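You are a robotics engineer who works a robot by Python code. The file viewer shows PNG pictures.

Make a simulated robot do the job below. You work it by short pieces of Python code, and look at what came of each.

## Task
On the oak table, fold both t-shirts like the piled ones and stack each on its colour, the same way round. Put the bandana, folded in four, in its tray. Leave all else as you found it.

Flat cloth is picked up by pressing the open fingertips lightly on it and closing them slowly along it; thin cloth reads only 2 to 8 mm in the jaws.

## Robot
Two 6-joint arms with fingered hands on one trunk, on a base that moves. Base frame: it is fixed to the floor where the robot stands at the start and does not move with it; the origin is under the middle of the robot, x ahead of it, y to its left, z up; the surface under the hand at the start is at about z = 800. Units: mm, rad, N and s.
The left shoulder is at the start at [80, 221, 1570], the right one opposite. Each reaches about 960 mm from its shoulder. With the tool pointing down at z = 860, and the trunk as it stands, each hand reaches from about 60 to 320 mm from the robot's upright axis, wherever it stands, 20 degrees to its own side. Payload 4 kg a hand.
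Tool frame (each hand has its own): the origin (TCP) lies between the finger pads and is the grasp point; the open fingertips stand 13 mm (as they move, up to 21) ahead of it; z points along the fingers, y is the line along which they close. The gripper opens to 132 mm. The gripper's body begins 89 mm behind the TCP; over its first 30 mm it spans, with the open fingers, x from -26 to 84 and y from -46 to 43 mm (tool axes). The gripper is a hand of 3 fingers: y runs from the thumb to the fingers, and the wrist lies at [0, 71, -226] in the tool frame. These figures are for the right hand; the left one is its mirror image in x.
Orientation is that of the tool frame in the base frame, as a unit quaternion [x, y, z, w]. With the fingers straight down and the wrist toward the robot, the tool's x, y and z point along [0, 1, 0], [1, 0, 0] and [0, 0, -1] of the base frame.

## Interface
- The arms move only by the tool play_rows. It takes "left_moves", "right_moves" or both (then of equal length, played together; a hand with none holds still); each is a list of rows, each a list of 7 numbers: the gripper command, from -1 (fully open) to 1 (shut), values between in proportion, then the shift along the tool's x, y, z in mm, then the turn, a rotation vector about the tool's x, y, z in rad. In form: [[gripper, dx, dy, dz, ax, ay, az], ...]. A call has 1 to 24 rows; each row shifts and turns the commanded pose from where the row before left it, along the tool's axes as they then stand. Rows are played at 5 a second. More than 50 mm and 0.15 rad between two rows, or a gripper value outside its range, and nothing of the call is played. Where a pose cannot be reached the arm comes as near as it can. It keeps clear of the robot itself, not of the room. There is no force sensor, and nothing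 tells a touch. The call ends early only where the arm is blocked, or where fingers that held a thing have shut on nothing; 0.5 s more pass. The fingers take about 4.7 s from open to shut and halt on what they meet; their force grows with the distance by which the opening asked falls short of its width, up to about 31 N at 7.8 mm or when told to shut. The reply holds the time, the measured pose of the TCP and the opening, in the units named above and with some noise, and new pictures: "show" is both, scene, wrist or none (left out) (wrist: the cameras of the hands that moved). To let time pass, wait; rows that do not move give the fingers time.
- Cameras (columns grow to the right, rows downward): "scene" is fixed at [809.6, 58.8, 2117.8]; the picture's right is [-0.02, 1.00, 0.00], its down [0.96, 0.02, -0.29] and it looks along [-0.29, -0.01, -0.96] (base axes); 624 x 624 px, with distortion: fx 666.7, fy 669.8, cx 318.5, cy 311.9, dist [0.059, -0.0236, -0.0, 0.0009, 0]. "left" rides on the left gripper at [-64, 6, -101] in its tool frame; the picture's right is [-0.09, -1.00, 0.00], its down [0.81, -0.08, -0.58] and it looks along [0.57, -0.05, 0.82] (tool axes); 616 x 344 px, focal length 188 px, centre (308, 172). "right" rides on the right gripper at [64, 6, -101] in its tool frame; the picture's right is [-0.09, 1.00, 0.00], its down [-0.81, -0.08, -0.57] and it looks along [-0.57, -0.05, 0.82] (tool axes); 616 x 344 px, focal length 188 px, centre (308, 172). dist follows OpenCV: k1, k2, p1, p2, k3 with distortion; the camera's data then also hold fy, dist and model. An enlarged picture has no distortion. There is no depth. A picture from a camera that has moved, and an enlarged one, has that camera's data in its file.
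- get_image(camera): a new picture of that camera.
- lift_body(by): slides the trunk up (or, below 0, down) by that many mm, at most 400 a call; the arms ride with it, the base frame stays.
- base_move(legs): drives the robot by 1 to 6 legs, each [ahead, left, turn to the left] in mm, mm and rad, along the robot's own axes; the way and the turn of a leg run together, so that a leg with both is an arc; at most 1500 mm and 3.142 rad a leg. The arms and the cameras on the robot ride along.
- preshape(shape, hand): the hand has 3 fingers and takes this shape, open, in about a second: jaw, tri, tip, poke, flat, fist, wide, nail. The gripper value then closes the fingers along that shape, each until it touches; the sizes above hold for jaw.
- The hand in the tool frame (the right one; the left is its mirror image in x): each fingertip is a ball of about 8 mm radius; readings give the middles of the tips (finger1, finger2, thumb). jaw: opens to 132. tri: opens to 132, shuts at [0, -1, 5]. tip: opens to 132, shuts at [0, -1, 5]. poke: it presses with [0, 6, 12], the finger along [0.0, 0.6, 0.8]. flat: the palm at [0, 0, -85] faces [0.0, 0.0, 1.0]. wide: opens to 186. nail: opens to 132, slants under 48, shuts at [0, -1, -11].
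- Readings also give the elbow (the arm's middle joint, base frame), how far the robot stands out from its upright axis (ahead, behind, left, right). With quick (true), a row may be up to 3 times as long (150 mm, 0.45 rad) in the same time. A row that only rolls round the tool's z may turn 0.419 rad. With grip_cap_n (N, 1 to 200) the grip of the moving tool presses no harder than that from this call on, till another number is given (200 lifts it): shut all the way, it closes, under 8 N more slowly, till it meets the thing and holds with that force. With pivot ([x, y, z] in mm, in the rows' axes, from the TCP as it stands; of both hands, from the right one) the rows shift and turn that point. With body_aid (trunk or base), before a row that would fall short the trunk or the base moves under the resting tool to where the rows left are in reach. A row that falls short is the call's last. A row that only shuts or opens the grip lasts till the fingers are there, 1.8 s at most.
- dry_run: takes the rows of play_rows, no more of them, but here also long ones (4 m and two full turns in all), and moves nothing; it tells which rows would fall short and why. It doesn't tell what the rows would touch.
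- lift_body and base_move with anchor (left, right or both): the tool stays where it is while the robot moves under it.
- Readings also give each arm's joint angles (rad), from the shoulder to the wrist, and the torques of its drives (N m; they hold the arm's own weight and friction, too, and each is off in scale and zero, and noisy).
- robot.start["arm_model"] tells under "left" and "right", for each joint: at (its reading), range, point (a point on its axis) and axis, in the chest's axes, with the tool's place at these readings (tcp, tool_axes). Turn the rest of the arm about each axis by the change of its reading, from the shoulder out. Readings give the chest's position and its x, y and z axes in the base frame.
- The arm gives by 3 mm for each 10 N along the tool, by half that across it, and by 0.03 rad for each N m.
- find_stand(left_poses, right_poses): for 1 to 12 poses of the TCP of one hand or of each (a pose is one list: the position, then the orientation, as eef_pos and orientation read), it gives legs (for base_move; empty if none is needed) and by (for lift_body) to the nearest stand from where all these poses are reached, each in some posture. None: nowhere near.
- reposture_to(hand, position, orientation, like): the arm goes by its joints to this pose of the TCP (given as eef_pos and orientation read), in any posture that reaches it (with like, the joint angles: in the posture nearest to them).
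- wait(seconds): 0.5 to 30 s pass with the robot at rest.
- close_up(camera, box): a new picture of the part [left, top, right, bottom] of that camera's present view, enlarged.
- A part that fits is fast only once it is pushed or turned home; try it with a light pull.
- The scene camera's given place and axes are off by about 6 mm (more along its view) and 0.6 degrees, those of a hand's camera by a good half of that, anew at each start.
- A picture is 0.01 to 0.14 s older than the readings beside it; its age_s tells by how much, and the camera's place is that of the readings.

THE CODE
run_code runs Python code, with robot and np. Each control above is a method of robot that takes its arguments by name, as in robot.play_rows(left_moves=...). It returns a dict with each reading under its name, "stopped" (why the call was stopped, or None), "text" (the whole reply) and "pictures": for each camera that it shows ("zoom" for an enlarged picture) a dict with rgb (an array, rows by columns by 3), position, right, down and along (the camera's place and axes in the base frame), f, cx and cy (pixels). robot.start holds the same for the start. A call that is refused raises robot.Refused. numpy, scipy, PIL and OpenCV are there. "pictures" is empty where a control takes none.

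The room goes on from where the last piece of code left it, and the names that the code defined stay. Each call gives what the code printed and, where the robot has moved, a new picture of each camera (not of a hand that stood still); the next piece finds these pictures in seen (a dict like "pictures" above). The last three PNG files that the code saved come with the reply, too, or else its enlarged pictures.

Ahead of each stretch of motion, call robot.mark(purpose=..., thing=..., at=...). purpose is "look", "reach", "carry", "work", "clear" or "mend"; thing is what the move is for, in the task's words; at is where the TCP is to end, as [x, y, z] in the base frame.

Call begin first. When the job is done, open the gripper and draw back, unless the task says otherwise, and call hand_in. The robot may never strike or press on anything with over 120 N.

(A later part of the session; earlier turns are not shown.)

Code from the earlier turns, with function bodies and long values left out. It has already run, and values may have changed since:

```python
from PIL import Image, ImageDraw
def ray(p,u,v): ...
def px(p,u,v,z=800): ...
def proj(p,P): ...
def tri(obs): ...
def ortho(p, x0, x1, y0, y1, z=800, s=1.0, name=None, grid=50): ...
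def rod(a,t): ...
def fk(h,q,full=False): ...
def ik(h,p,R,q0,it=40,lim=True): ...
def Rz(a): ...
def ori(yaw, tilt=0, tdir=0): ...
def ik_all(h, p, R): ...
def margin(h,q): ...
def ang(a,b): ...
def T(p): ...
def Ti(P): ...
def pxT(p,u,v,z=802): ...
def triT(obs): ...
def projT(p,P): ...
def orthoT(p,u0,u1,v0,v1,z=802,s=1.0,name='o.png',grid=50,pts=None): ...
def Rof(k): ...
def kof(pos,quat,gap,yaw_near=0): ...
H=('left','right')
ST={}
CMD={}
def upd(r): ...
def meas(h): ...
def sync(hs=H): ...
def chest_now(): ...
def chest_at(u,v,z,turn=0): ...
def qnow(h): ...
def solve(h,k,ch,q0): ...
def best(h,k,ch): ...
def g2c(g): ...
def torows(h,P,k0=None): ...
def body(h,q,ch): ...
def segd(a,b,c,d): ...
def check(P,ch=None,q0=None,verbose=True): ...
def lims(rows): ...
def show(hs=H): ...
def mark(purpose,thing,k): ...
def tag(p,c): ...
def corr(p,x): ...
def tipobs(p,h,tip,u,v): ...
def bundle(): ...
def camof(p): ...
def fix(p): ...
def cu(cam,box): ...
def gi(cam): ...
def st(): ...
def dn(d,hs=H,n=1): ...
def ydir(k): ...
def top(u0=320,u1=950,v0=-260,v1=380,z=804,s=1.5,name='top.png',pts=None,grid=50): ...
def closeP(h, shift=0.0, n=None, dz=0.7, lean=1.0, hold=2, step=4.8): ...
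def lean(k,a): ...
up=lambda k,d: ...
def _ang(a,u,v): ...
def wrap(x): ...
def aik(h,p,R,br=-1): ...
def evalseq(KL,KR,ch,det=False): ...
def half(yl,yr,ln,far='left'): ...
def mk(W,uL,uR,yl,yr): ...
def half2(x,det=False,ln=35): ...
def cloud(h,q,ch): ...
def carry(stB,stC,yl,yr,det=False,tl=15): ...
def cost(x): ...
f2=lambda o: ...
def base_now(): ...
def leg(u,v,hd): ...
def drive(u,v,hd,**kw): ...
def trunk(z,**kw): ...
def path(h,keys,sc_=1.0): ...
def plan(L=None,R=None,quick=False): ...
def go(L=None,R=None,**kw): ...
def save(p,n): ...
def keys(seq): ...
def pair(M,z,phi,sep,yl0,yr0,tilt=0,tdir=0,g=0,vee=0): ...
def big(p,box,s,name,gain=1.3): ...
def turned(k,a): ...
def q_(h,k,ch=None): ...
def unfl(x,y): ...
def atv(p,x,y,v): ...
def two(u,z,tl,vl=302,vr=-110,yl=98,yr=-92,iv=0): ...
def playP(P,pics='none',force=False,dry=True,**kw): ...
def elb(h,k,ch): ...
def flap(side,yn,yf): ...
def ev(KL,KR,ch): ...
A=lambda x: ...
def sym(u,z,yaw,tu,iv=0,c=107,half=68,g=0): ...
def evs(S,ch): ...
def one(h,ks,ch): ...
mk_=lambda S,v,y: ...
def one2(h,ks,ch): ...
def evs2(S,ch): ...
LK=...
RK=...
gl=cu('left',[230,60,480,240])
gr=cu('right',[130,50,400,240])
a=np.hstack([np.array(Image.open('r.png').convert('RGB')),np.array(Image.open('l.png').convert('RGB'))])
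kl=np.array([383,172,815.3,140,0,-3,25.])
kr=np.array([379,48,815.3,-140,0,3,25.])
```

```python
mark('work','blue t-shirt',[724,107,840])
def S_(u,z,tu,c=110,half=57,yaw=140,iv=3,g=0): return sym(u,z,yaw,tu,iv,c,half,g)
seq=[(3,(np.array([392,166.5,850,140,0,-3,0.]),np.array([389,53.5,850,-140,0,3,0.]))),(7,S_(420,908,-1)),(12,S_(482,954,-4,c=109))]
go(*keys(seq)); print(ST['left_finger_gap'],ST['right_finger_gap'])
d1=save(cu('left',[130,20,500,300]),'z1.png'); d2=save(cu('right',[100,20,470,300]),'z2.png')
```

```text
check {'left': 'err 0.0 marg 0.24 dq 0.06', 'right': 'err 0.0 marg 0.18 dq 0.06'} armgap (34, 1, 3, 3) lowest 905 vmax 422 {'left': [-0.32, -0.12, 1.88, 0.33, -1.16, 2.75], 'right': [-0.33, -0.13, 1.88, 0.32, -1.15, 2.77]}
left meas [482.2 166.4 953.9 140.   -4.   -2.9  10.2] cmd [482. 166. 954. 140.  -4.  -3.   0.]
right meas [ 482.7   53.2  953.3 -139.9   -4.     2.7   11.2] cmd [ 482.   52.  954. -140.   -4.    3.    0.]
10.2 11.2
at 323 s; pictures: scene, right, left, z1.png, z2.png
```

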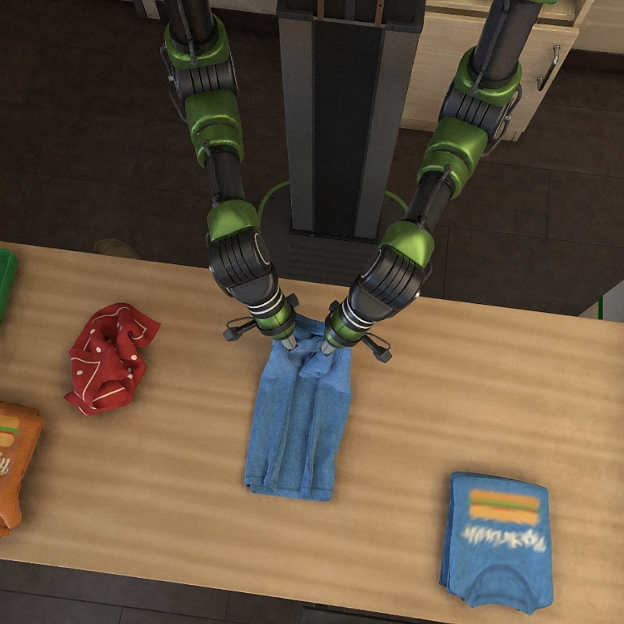

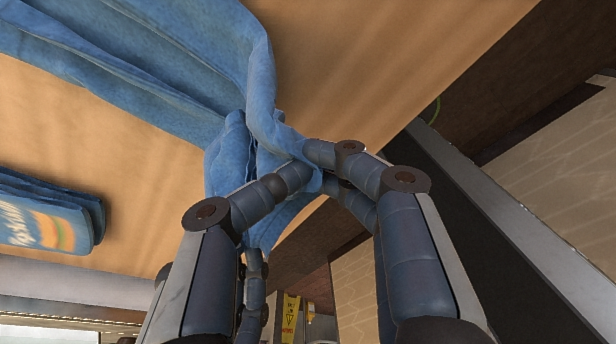

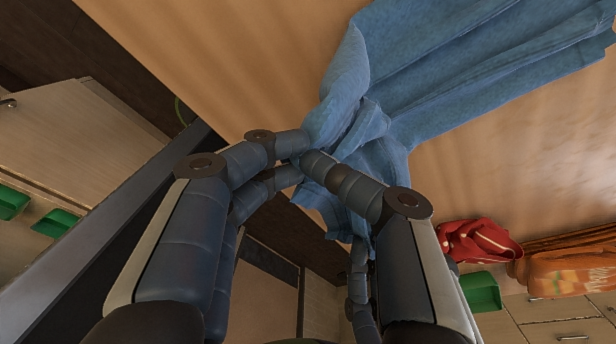

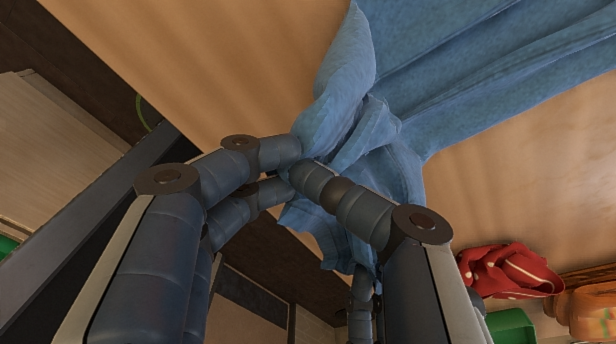

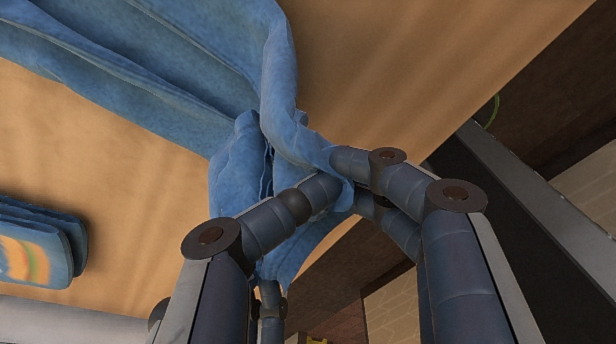

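```python
u0,v0,h0=base_now(); drive(204,v0-1,h0); CMD['left'][6]=CMD['right'][6]=0
seq=[(4,S_(676,922,-14,c=106)),(8,S_(706,880,-25,c=105)),(11,S_(720,854,-32,c=104.5)),(13,S_(725,842,-35,c=104))]
go(*keys(seq)); print(ST['left_finger_gap'],ST['right_finger_gap'])
t=top(480,840,-20,240,815,2.5); d1=save(cu('left',[130,20,500,300]),'z1.png'); d2=save(cu('right',[100,20,470,300]),'z2.png')
```

```text
base [200.3 102.5   0.5] None
left meas [633.2 165.4 954.  139.8  -4.   -2.8  10.2] cmd [633.2 165.4 954.  139.8  -4.   -2.8   0. ]
right meas [ 633.1   51.1  953.5 -140.2   -4.1    3.    11.2] cmd [ 633.1   51.1  953.5 -140.2   -4.1    3.     0. ]
check {'left': 'err 1.8 marg 0.22 dq 0.27', 'right': 'err 0.1 marg 0.24 dq 0.25'} armgap (34, 10, 3, 3) lowest 882 vmax 381 {'left': [-0.21, 0.73, 0.26, 0.57, -1.0, 2.48], 'right': [-0.19, 0.69, 0.32, 0.56, -1.02, 2.49]}
Traceback (most recent call last):
  File "code138", line 3, in <module>
    go(*keys(seq)); print(ST['left_finger_gap'],ST['right_finger_gap'])
    ~~^^^^^^^^^^^^
  File "code56", line 11, in go
    def go(L=None,R=None,**kw): return playP(plan(L,R,kw.get('quick',False)),**kw)
                                       ~~~~~^^^^^^^^^^^^^^^^^^^^^^^^^^^^^^^^^^^^^^
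  File "code114", line 8, in playP
    if not ok and not force: raise Exception('not reachable')
                             ^^^^^^^^^^^^^^^^^^^^^^^^^^^^^^^^
Exception: not reachable
at 326 s; pictures: scene, right, left
```

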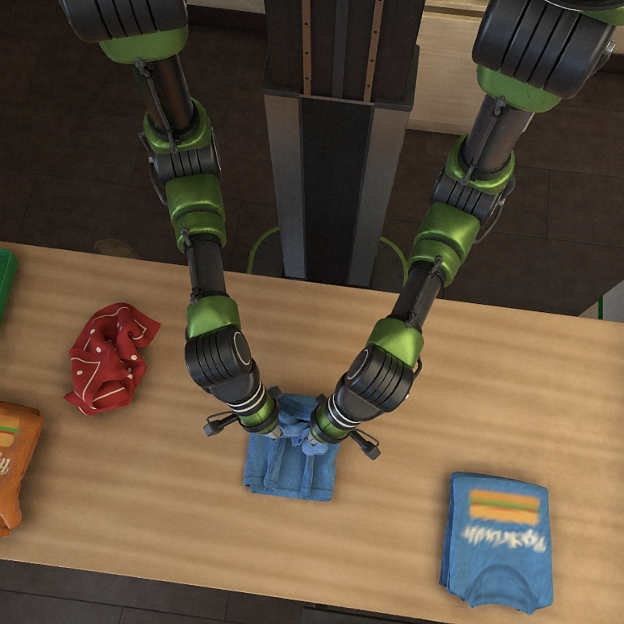

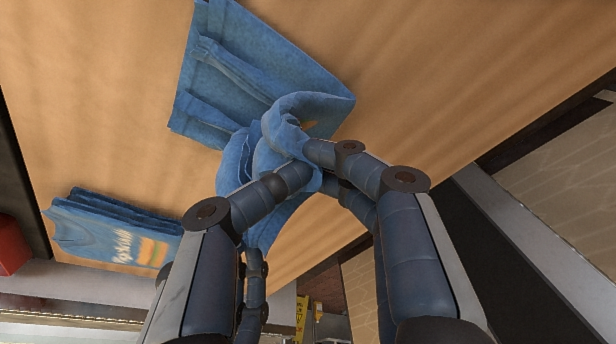

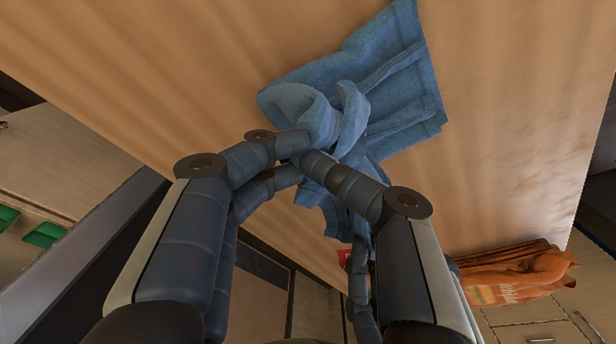

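```python
seq=[(6,S_(690,930,-16,c=106))]
go(*keys(seq)); trunk(1492); CMD['left'][6]=CMD['right'][6]=0
seq=[(4,S_(710,868,-27,c=105)),(7,S_(720,851,-33,c=104.5)),(9,S_(725,842,-36,c=104))]
go(*keys(seq)); print(ST['left_finger_gap'],ST['right_finger_gap'])
t=top(480,840,-20,240,815,2.5); d1=save(cu('left',[130,20,500,300]),'z1.png'); d2=save(cu('right',[100,20,470,300]),'z2.png')
```

```text
check {'left': 'err 0.0 marg 0.26 dq 0.07', 'right': 'err 0.0 marg 0.24 dq 0.07'} armgap (35, 5, 3, 3) lowest 997 vmax 381 {'left': [-0.25, 0.14, 1.52, 0.41, -1.28, 2.72], 'right': [-0.24, 0.14, 1.52, 0.4, -1.28, 2.73]}
left meas [690.5 163.  929.5 140.1 -15.9  -3.   10.2] cmd [690. 163. 930. 140. -16.  -3.   0.]
right meas [ 690.3   49.4  929.4 -140.1  -16.1    3.1   11.2] cmd [ 690.   49.  930. -140.  -16.    3.    0.]
chest [215.7, 79.3, 1492.6] None
check {'left': 'err 0.0 marg 0.28 dq 0.10', 'right': 'err 0.0 marg 0.27 dq 0.10'} armgap (34, 5, 3, 3) lowest 880 vmax 381 {'left': [-0.2, 0.56, 0.69, 0.5, -1.25, 2.63], 'right': [-0.19, 0.54, 0.72, 0.5, -1.26, 2.64]}
left meas [724.3 161.6 842.  140.1 -36.   -3.2   9.9] cmd [725. 161. 842. 140. -36.  -3.   0.]
right meas [ 724.9   47.1  841.5 -140.   -35.7    2.9   11.2] cmd [ 725.   47.  842. -140.  -36.    3.    0.]
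9.9 11.2
at 333 s; pictures: scene, right, left, top.png, z1.png, z2.png
```

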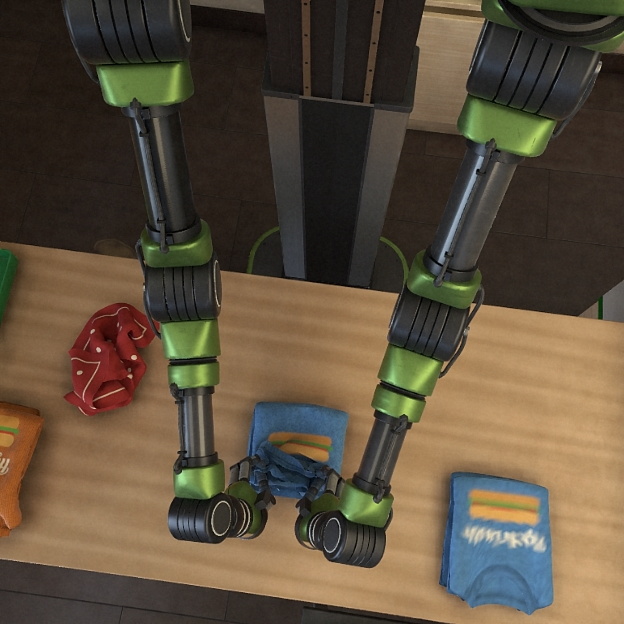

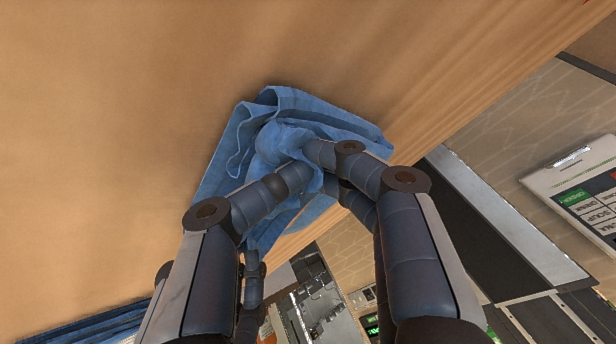

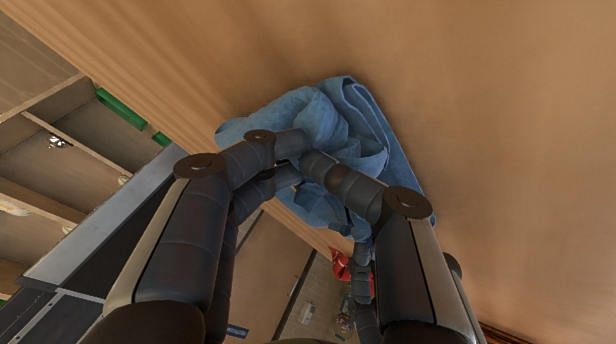

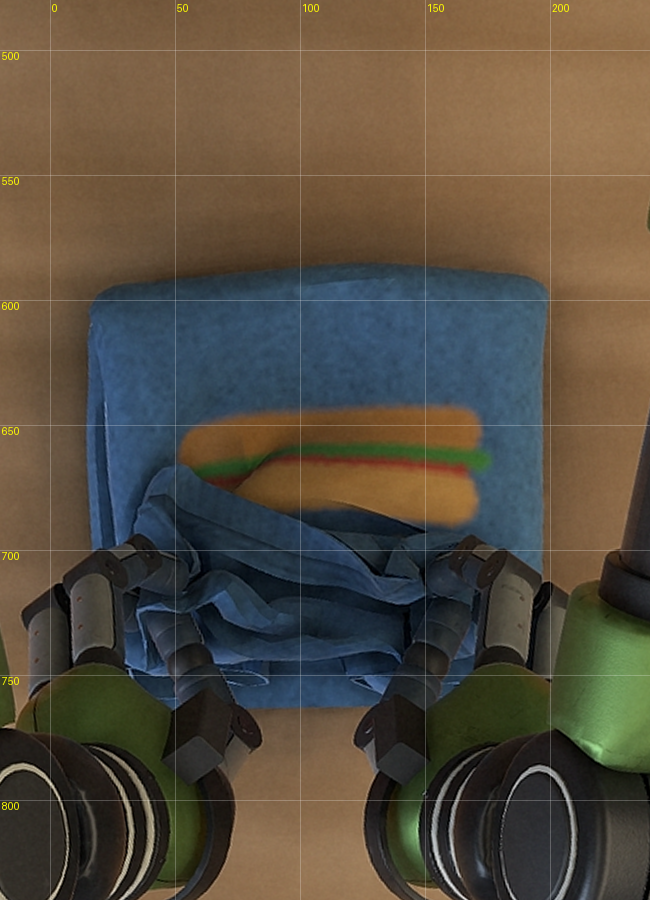

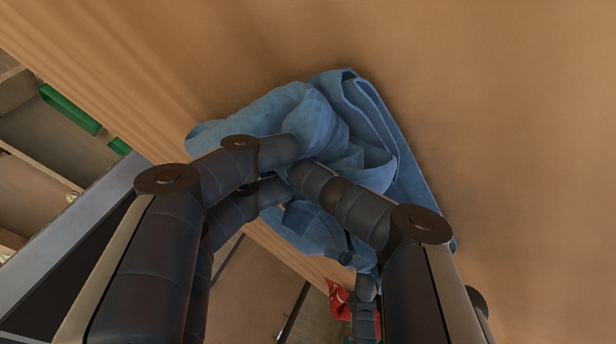

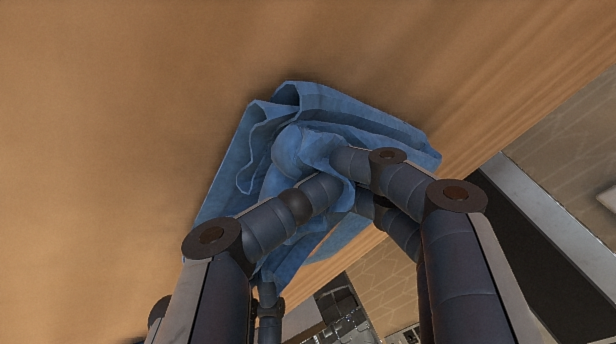

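```python
mark('clear','blue t-shirt',[760,107,905])
seq=[(4,S_(732,843,-29,c=104,half=57,g=17)),(8,S_(765,843,-13,c=104,half=58,g=22)),(12,S_(806,840,0,c=104,half=60,yaw=138,g=22)),(14,S_(818,856,4,c=104,half=61,yaw=136,g=22)),(18,S_(790,905,4,c=105,half=63,yaw=134,g=20)),(26,S_(650,895,0,c=106,half=66,yaw=132,iv=0,g=18))]
go(*keys(seq))
t=top(480,880,-20,240,818,2.5); d1=save(cu('left',[130,0,560,300]),'z1.png'); d2=save(cu('right',[50,0,470,300]),'z2.png')
```

```text
check {'left': 'err 0.0 marg 0.36 dq 0.08', 'right': 'err 0.0 marg 0.35 dq 0.08'} armgap (34, 0, 3, 3) lowest 882 vmax 382 {'left': [-0.31, -0.12, 1.81, 0.38, -1.1, 2.54], 'right': [-0.31, -0.12, 1.82, 0.37, -1.1, 2.55]}
left meas [650.  173.4 895.4 131.9  -0.2   0.1  19. ] cmd [650. 172. 895. 132.   0.   0.  18.]
right meas [ 650.3   39.7  894.7 -132.1    0.3    0.1   19.4] cmd [ 650.   40.  895. -132.    0.    0.   18.]
at 339 s; pictures: scene, right, left, top.png, z1.png, z2.png
```

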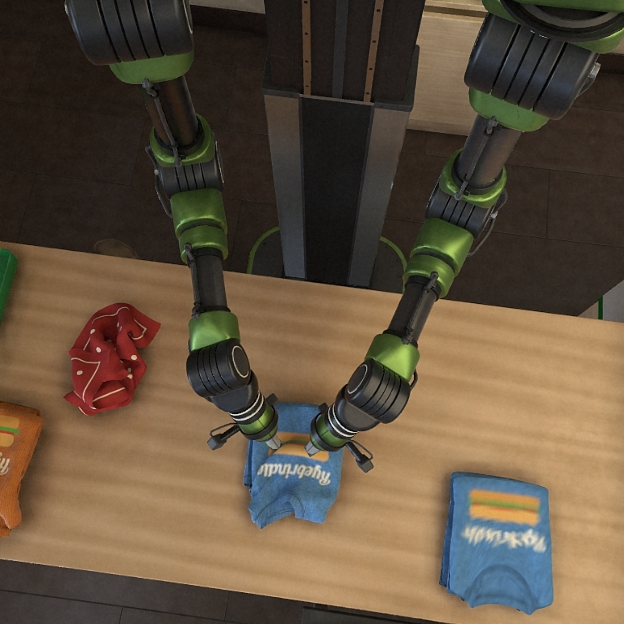

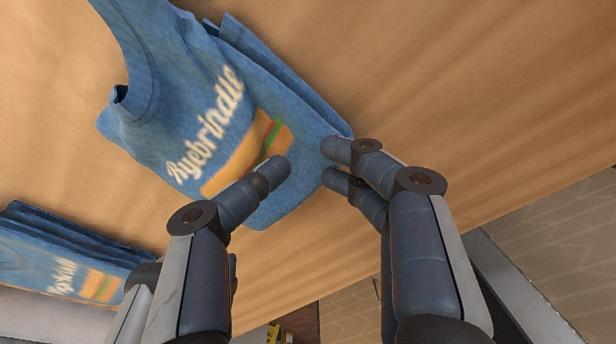

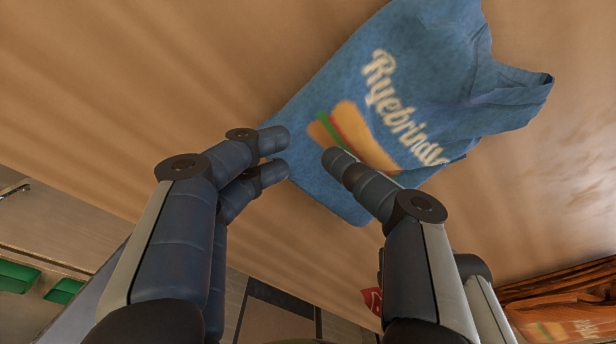

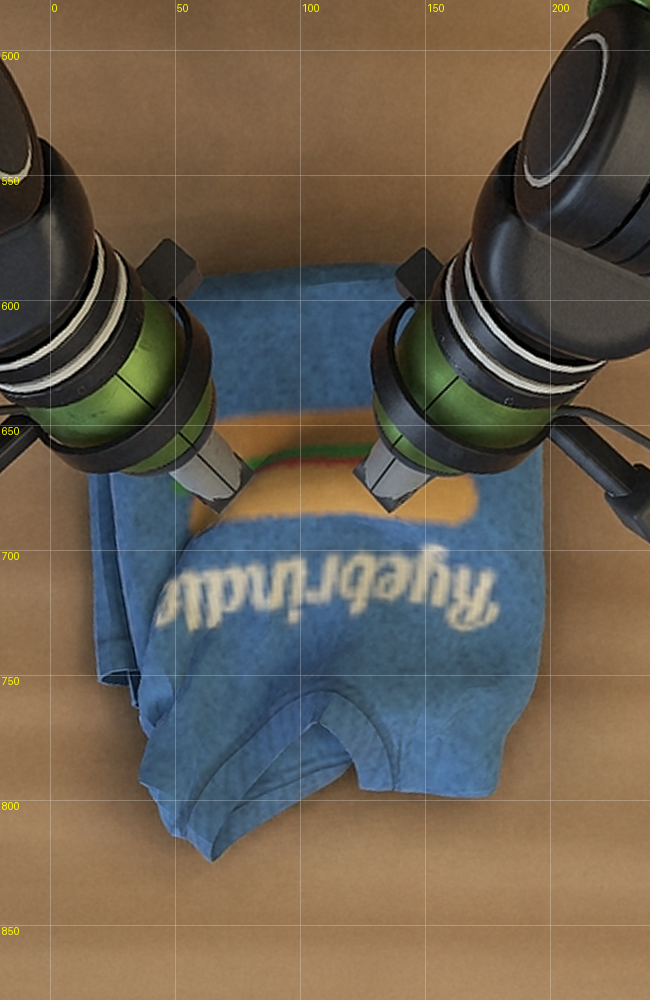

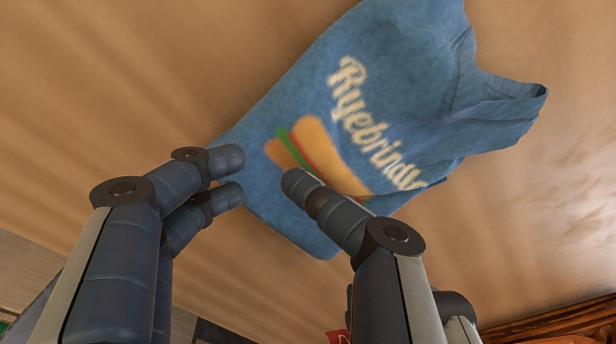

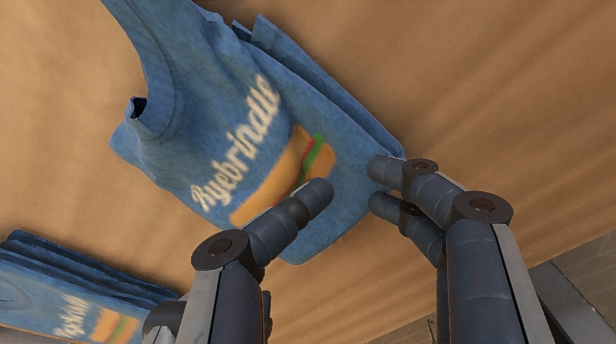

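```python
kl=lean([631,172,818.6,106,0,0,22],1.0); kr=lean([631,48,818.6,-106,0,0,22],1.0)
mark('reach','blue t-shirt',kl)
go(L=[(6,up(kl,32)),(8,up(kl,10)),(10,kl)],R=[(6,up(kr,32)),(8,up(kr,10)),(10,kr)]); st()
d1=save(cu('left',[190,70,430,230]),'z1.png'); d2=save(cu('right',[190,70,430,230]),'z2.png')
```

```text
check {'left': 'err 0.1 marg 0.61 dq 0.14', 'right': 'err 0.1 marg 0.60 dq 0.15'} armgap (28, 9, 3, 3) lowest 898 vmax 382 {'left': [-0.27, -0.08, 1.55, 0.63, -1.16, 1.95], 'right': [-0.29, -0.08, 1.55, 0.62, -1.14, 1.98]}
left meas [630.2 172.1 821.5 106.2  -0.3   0.8  21.8] cmd [631.  172.  818.6 106.   -0.3   1.   22. ]
right meas [ 630.4   47.4  821.6 -105.8    0.1   -0.7   22.4] cmd [ 631.    48.   818.6 -106.    -0.3   -1.    22. ]
  left dz 2.9 z 821.5 gap 21.8 [[-12.4, 19.1, 4.7], [12.0, 17.8, 4.7], [-0.8, -19.2, 3.9]] [0.1, 4.58, -0.4, 4.74, 0.04, 0.08, -0.01]
  right dz 3.0 z 821.6 gap 22.4 [[12.1, 19.8, 5.0], [-11.9, 17.8, 4.8], [-0.3, -20.1, 4.0]] [-2.21, 5.44, -2.03, 7.0, 0.19, -0.24, 0.01]
at 342 s; pictures: scene, right, left, z1.png, z2.png
```

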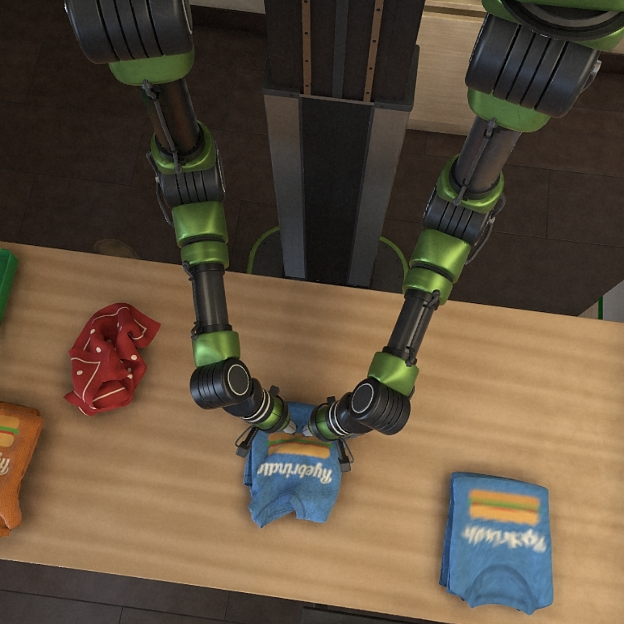

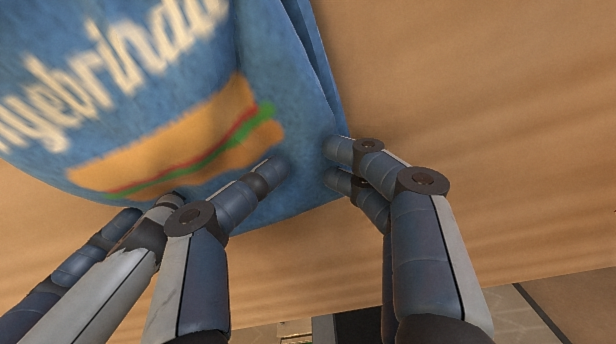

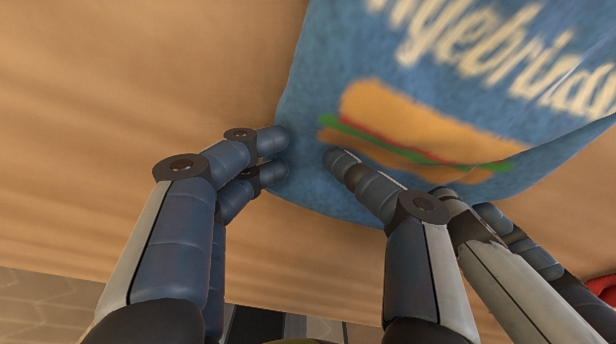

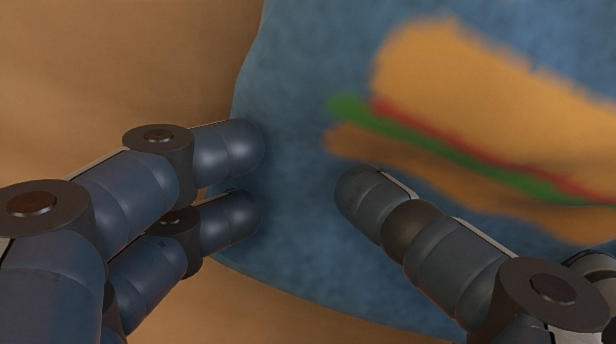

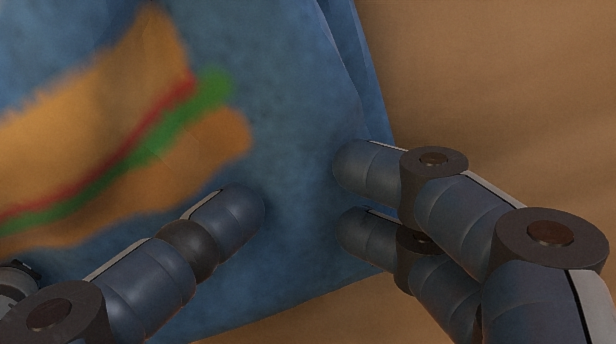

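```python
playP({h:closeP(h,-3,n=6,dz=1.0,lean=0,hold=3) for h in H}); st()
mark('carry','blue t-shirt',[860,495,1090])
kl=CMD['left'].copy(); kr=CMD['right'].copy()
go(L=[(6,kl+[4,1,52,0,0,0,0])],R=[(6,kr+[4,-1,52,0,0,0,0])]); print(ST['left_finger_gap'],ST['right_finger_gap'])
d1=save(cu('left',[150,20,520,290]),'z1.png'); d2=save(cu('right',[90,20,460,290]),'z2.png'); t=top(480,880,-20,240,818,2.5)
```

```text
check {'left': 'err 0.1 marg 0.84 dq 0.03', 'right': 'err 0.1 marg 0.86 dq 0.03'} armgap (22, 5, 3, 3) lowest 898 vmax 381 {'left': [-0.27, -0.07, 1.54, 0.63, -1.16, 1.95], 'right': [-0.29, -0.07, 1.54, 0.62, -1.14, 1.98]}
left meas [630.6 169.8 820.8 106.2  -0.4   0.9   6.5] cmd [631.8 169.1 819.6 106.   -0.3   1.    0. ]
right meas [ 631.    50.3  820.8 -105.7   -0.1   -0.7    9.9] cmd [ 631.8   50.9  819.6 -106.    -0.3   -1.     0. ]
  left dz 1.2 z 820.8 gap 6.5 [[-12.5, 5.8, 1.7], [11.7, 0.3, 1.2], [0.4, -3.7, 0.3]] [-0.4, 5.67, -0.43, 6.59, 0.29, 0.16, 0.04]
  right dz 1.2 z 820.8 gap 9.9 [[11.8, 6.0, 2.0], [-12.2, 6.3, 2.5], [-0.2, -6.3, 0.1]] [-2.26, 5.94, -1.75, 7.94, 0.46, -0.22, 0.03]
check {'left': 'err 0.1 marg 0.72 dq 0.03', 'right': 'err 0.0 marg 0.74 dq 0.03'} armgap (22, 0, 3, 3) lowest 907 vmax 381 {'left': [-0.27, -0.08, 1.71, 0.6, -1.29, 2.04], 'right': [-0.29, -0.08, 1.71, 0.59, -1.27, 2.07]}
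left meas [635.1 170.6 872.4 106.2  -0.4   0.9   5.8] cmd [635.8 170.1 871.6 106.   -0.3   1.    0. ]
right meas [ 635.6   49.9  871.5 -105.8   -0.1   -0.7    9.9] cmd [ 635.8   49.9  871.6 -106.    -0.3   -1.     0. ]
5.8 9.9
at 346 s; pictures: scene, right, left, z1.png, z2.png, top.png
```

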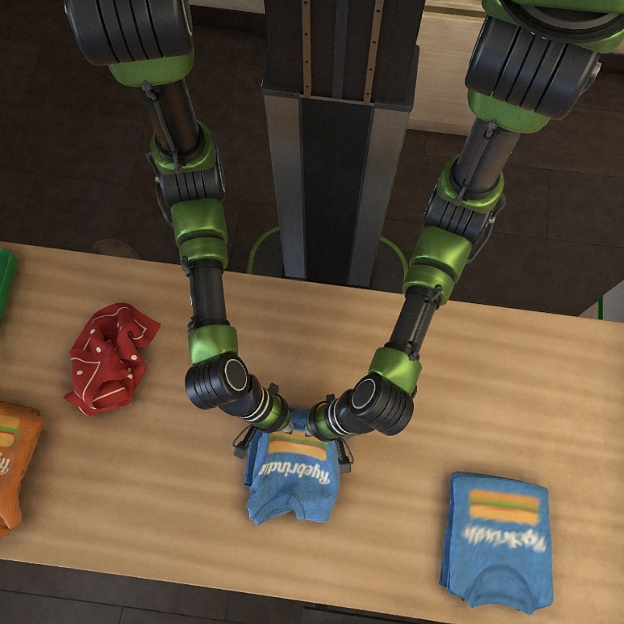

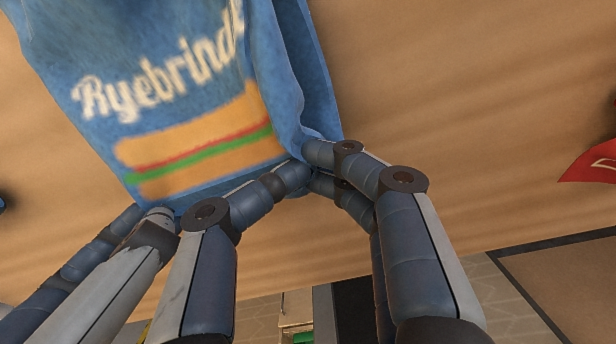

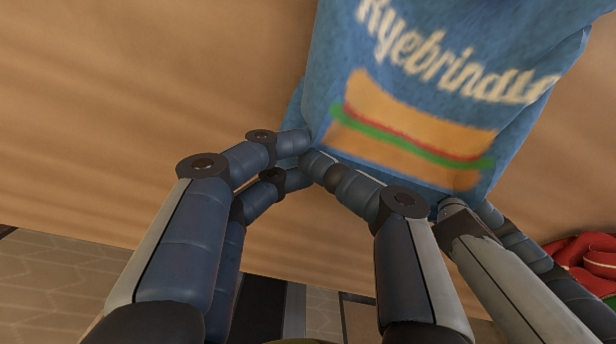

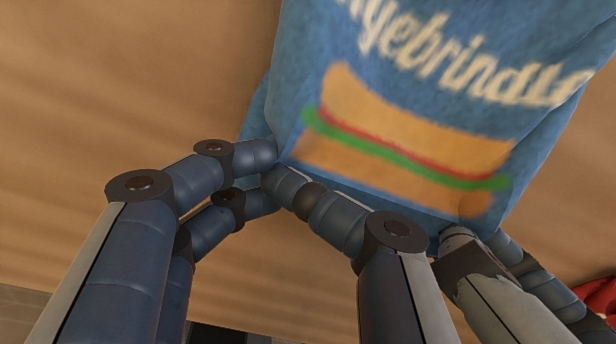

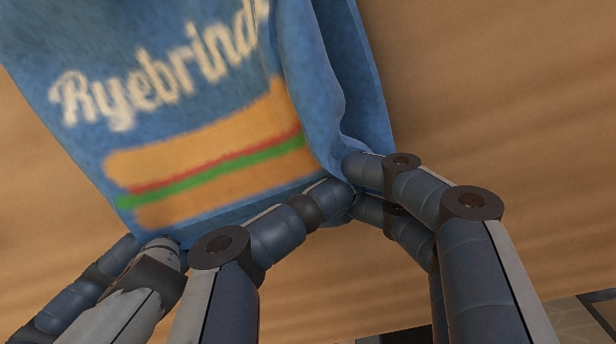

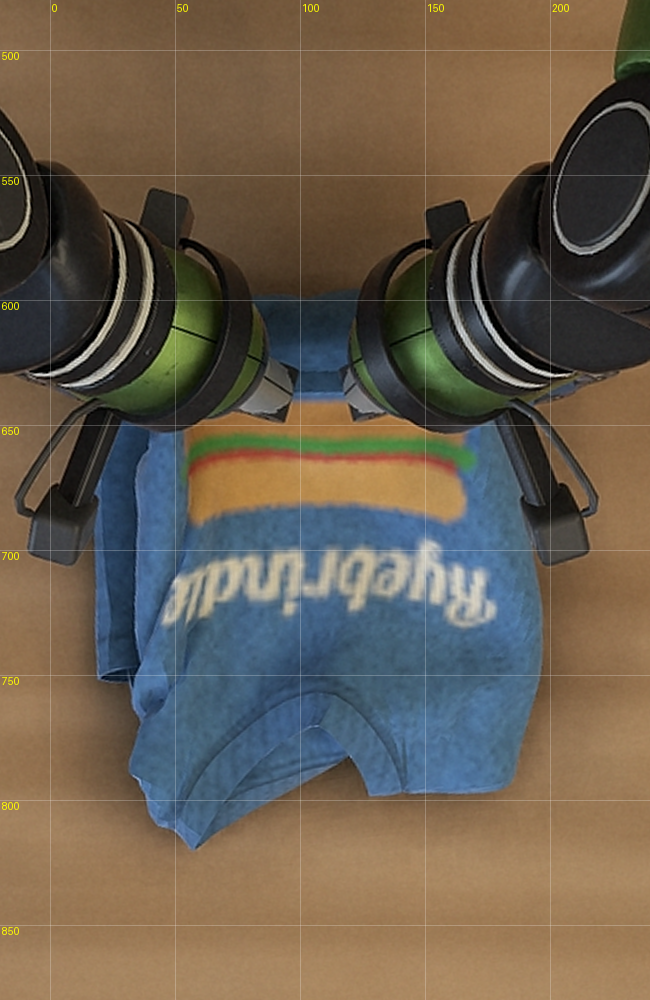

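```python
def P_(u,z,tu,c,half=60.5,yaw=106,iv=2): return sym(u,z,yaw,tu,iv,c,half,0)
PLs=[P_(880,1105,36,495),P_(895,1062,32,495),P_(800,960,18,495),P_(700,862,0,495)]
for v,hd in ((340,0),(340,12),(360,0),(360,12),(360,20),(380,10)):
    c_=chest_at(200,v,1492,hd); m,g,info=evalseq([a for a,b in PLs],[b for a,b in PLs],c_,True)
    vm=max(max(max(s[0][1],s[1][1])+s[2] for s in body('left',np.array(i[0]),c_)) for i in info)
    print(v,hd,round(m,2),round(g),round(vm),[round(elb('right',b,c_)) for a,b in PLs],info[0][:2])
seq=[(6,P_(664,955,10,110)),(12,P_(720,1040,24,110)),(18,P_(775,1108,36,110))]
P=plan(*keys(seq)); check(P)
```

```text
340 0 0.49 37 695 [186, 200, 157, 136] ([0.16, 0.28, 1.8, 0.83, -1.39, 1.61], [-0.49, 0.41, 1.59, 0.35, -1.01, 2.08])
340 12 0.55 37 694 [172, 183, 138, 117] ([-0.09, 0.39, 1.63, 0.81, -1.33, 1.59], [-0.29, 0.29, 1.78, 0.33, -1.06, 2.11])
360 0 0.52 37 695 [184, 197, 153, 132] ([0.11, 0.27, 1.81, 0.8, -1.36, 1.64], [-0.46, 0.39, 1.63, 0.38, -1.03, 2.05])
360 12 0.57 37 694 [169, 180, 134, 112] ([-0.13, 0.38, 1.64, 0.79, -1.3, 1.62], [-0.25, 0.27, 1.81, 0.37, -1.09, 2.08])
360 20 0.53 37 695 [156, 166, 118, 97] ([-0.28, 0.47, 1.51, 0.79, -1.26, 1.59], [-0.09, 0.19, 1.92, 0.37, -1.12, 2.08])
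380 10 0.59 37 694 [169, 180, 134, 112] ([-0.13, 0.36, 1.67, 0.76, -1.29, 1.65], [-0.24, 0.27, 1.81, 0.4, -1.1, 2.04])
check {'left': 'err 0.0 marg 0.45 dq 0.04', 'right': 'err 0.0 marg 0.45 dq 0.04'} armgap (27, 0, 3, 3) lowest 964 vmax 381 {'left': [-0.23, 0.04, 2.12, 0.55, -1.24, 1.92], 'right': [-0.25, 0.04, 2.12, 0.52, -1.23, 1.95]}
at 346 s; pictures: none, as the robot has not moved
```

```python
playP(P); print(ST['left_finger_gap'],ST['right_finger_gap'])
d1=save(cu('left',[130,20,520,300]),'z1.png'); d2=save(cu('right',[90,20,480,300]),'z2.png'); d3=save(cu('scene',[220,420,380,580]),'z3.png')
```

```text
check {'left': 'err 0.0 marg 0.45 dq 0.04', 'right': 'err 0.0 marg 0.45 dq 0.04'} armgap (27, 0, 3, 3) lowest 964 vmax 381 {'left': [-0.23, 0.04, 2.12, 0.55, -1.24, 1.92], 'right': [-0.25, 0.04, 2.12, 0.52, -1.23, 1.95]}
left meas [ 774.9  170.4 1108.7  105.9   35.8   -2.     5.4] cmd [ 775.   170.5 1108.   106.    36.    -2.     0. ]
right meas [ 774.1   50.4 1108.3 -106.1   35.9    1.9    9.9] cmd [ 775.    49.5 1108.  -106.    36.     2.     0. ]
5.4 9.9
at 351 s; pictures: scene, right, left, z1.png, z2.png, z3.png
```

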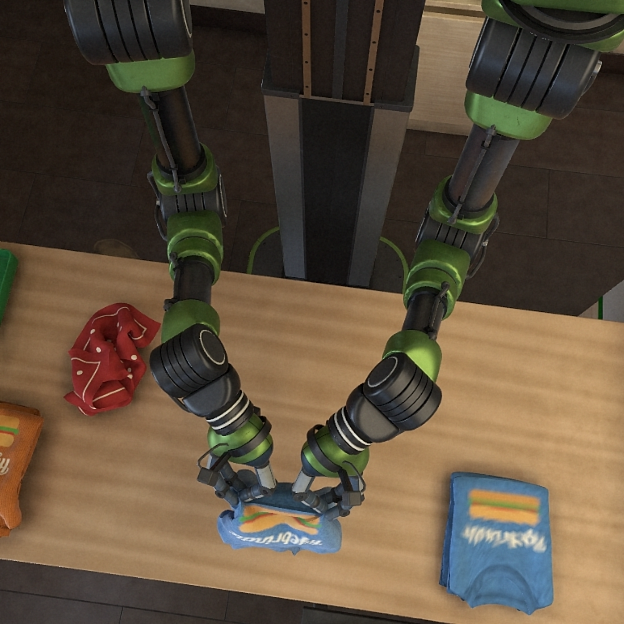

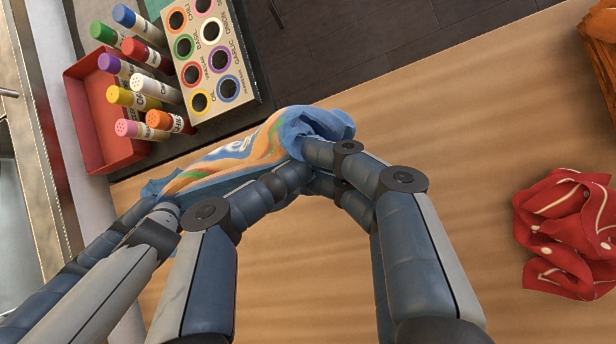

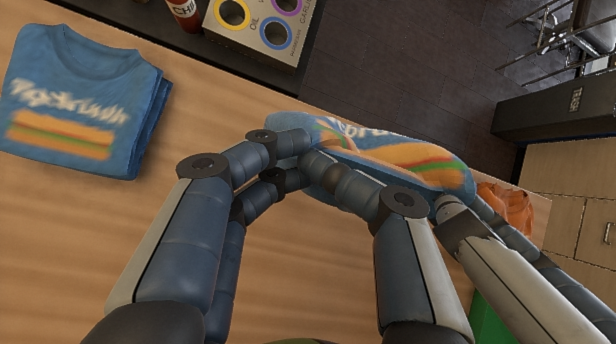

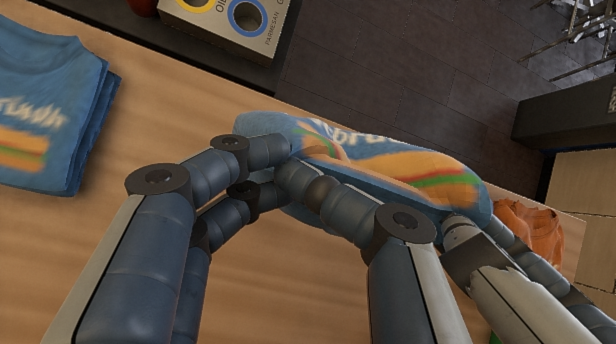

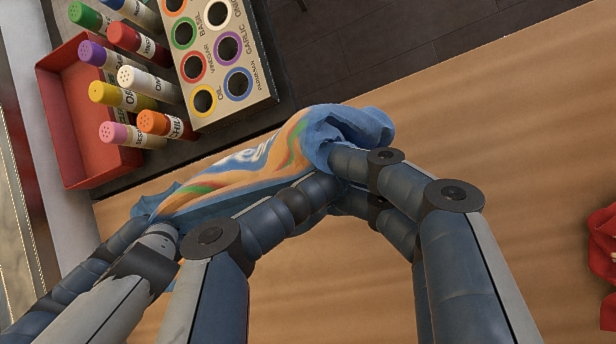

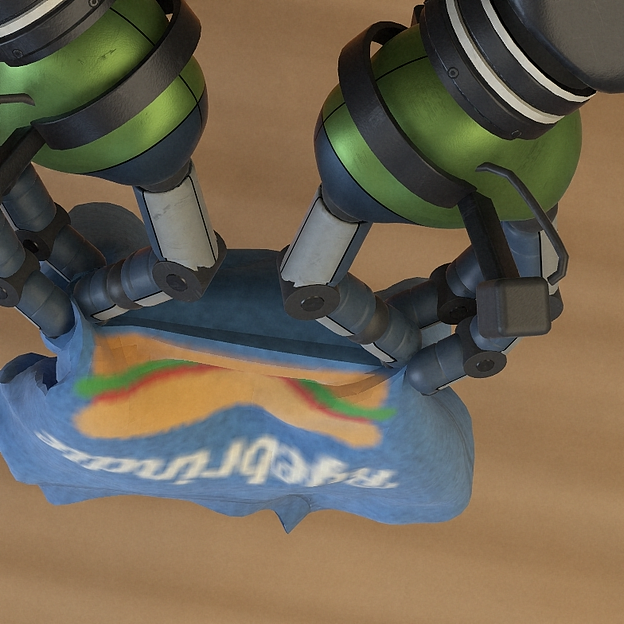

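```python
drive(200,348,0.5); CMD['left'][6]=CMD['right'][6]=0
seq=[(12,P_(858,492,0,0)[0:2])]
seq=[(12,P_(860,1110,36,493))]
go(*keys(seq)); print(ST['left_finger_gap'],ST['right_finger_gap'])
d1=save(cu('left',[130,20,520,300]),'z1.png'); d2=save(cu('right',[90,20,480,300]),'z2.png'); d3=save(cu('scene',[430,464,624,624]),'z3.png')
```

```text
base [199.9 348.6   0.6] None
left meas [ 774.3  415.  1109.   105.9   35.8   -2.     5.4] cmd [ 774.3  415.  1109.   105.9   35.8   -2.     0. ]
right meas [ 774.2  294.4 1108.8 -105.8   35.9    2.     9.9] cmd [ 774.2  294.4 1108.8 -105.8   35.9    2.     0. ]
check {'left': 'err 0.0 marg 0.46 dq 0.04', 'right': 'err 0.0 marg 0.47 dq 0.04'} armgap (37, 4, 3, 3) lowest 1065 vmax 691 {'left': [0.13, 0.24, 1.87, 0.81, -1.4, 1.65], 'right': [-0.48, 0.36, 1.69, 0.34, -1.05, 2.1]}
left meas [ 859.1  552.4 1110.2  105.9   35.8   -2.     5.4] cmd [ 860.   553.5 1110.   106.    36.    -2.     0. ]
right meas [ 860.3  432.1 1110.2 -105.9   35.9    2.     9.9] cmd [ 860.   432.5 1110.  -106.    36.     2.     0. ]
5.4 9.9
at 360 s; pictures: scene, right, left, z1.png, z2.png, z3.png
```

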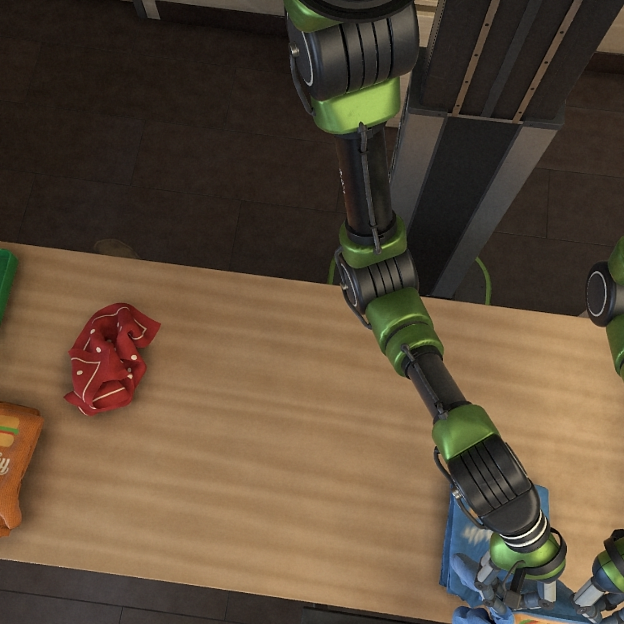

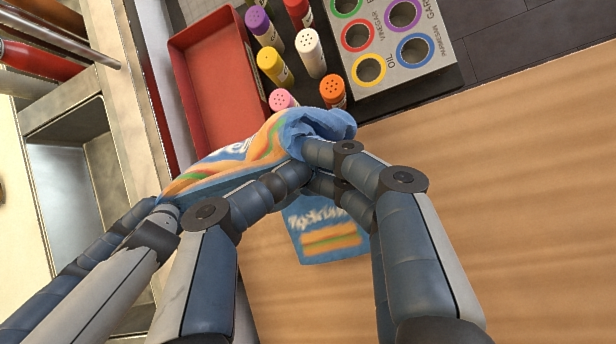

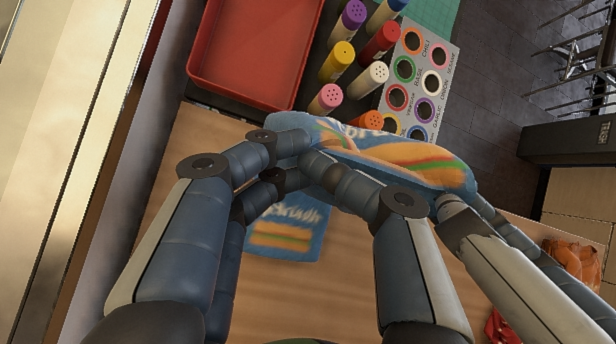

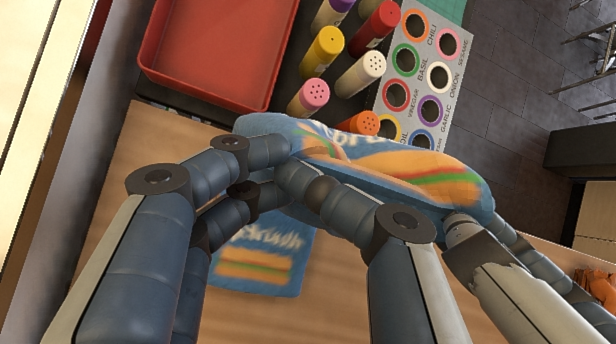

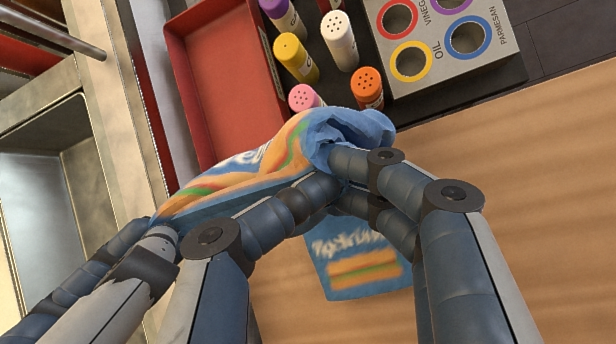

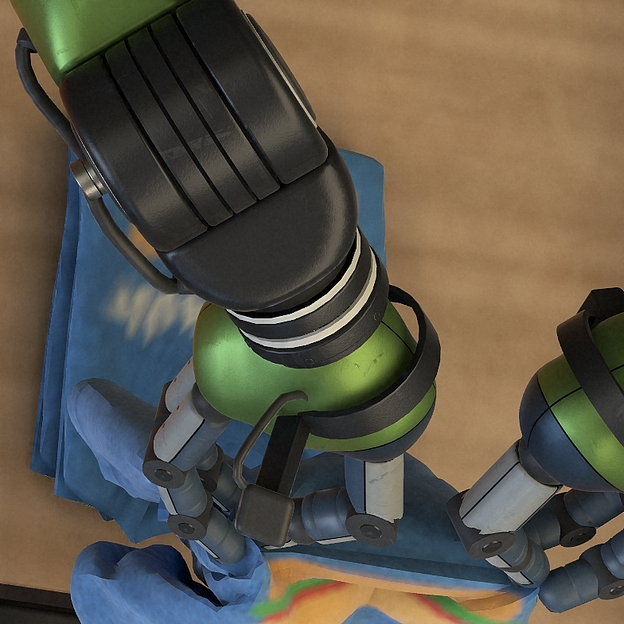

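```python
for z in (880,900,950,1000): print(z,pxT(d3,72,405,z),pxT(d3,100,380,z),pxT(d3,75,570,z))
print('pink',triT([(d1,316,90),(d2,302,97)]),'orange',triT([(d1,365,122),(d2,366,79)]),'white',triT([(d1,376,63),(d2,335,21)]))
z=save(cu('scene',[440,530,560,624]),'z3.png')
```

```text
880 [832.1 403.3 880. ] [817.6 417.1 880. ] [912.3 411.4 880. ]
900 [831.5 399.2 900. ] [817.2 412.8 900. ] [910.4 407.2 900. ]
950 [829.9 389.  950. ] [816.2 402.  950. ] [905.6 396.7 950. ]
1000 [ 828.4  378.8 1000. ] [ 815.2  391.3 1000. ] [ 900.7  386.2 1000. ]
pink (array([1012. ,  496.1,  896. ]), [0.2, 0.2]) orange (array([1002.3,  398.6,  885.8]), [1.1, 1.2]) white (array([1090.2,  416.1,  901.2]), [1.4, 1.5])
at 361 s; pictures: z3.png
```

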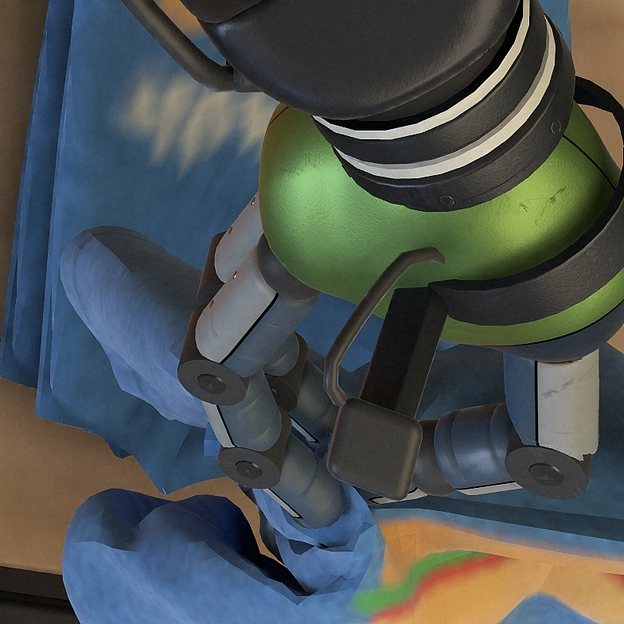

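```python
mark('carry','blue t-shirt',[697,497,864])
c=497
seq=[(4,P_(895,1092,35,c-1)),(7,P_(903,1064,33,c)),(9,P_(892,1046,30,c)),(12,P_(856,1018,25,c)),(17,P_(798,964,16,c)),(21,P_(748,914,8,c)),(25,P_(712,880,2,c)),(28,P_(699,866,0,c))]
go(*keys(seq)); print(ST['left_finger_gap'],ST['right_finger_gap'])
d1=save(cu('left',[130,0,520,280]),'z1.png'); d2=save(cu('right',[90,0,480,280]),'z2.png'); t=top(630,950,360,640,850,3)
```

```text
check {'left': 'err 0.1 marg 0.49 dq 0.07', 'right': 'err 0.1 marg 0.78 dq 0.06'} armgap (37, 0, 3, 3) lowest 945 vmax 695 {'left': [0.15, 0.07, 1.52, 0.73, -1.51, 1.68], 'right': [-0.52, 0.22, 1.32, 0.57, -1.05, 2.23]}
left meas [698.9 555.5 865.8 106.4   0.1  -2.1   5.4] cmd [699.  557.5 866.  106.   -0.   -2.    0. ]
right meas [ 699.9  436.1  866.2 -106.1    0.4    1.9    9.5] cmd [ 699.   436.5  866.  -106.    -0.     2.     0. ]
5.4 9.5
at 368 s; pictures: scene, right, left, z1.png, z2.png, top.png
```

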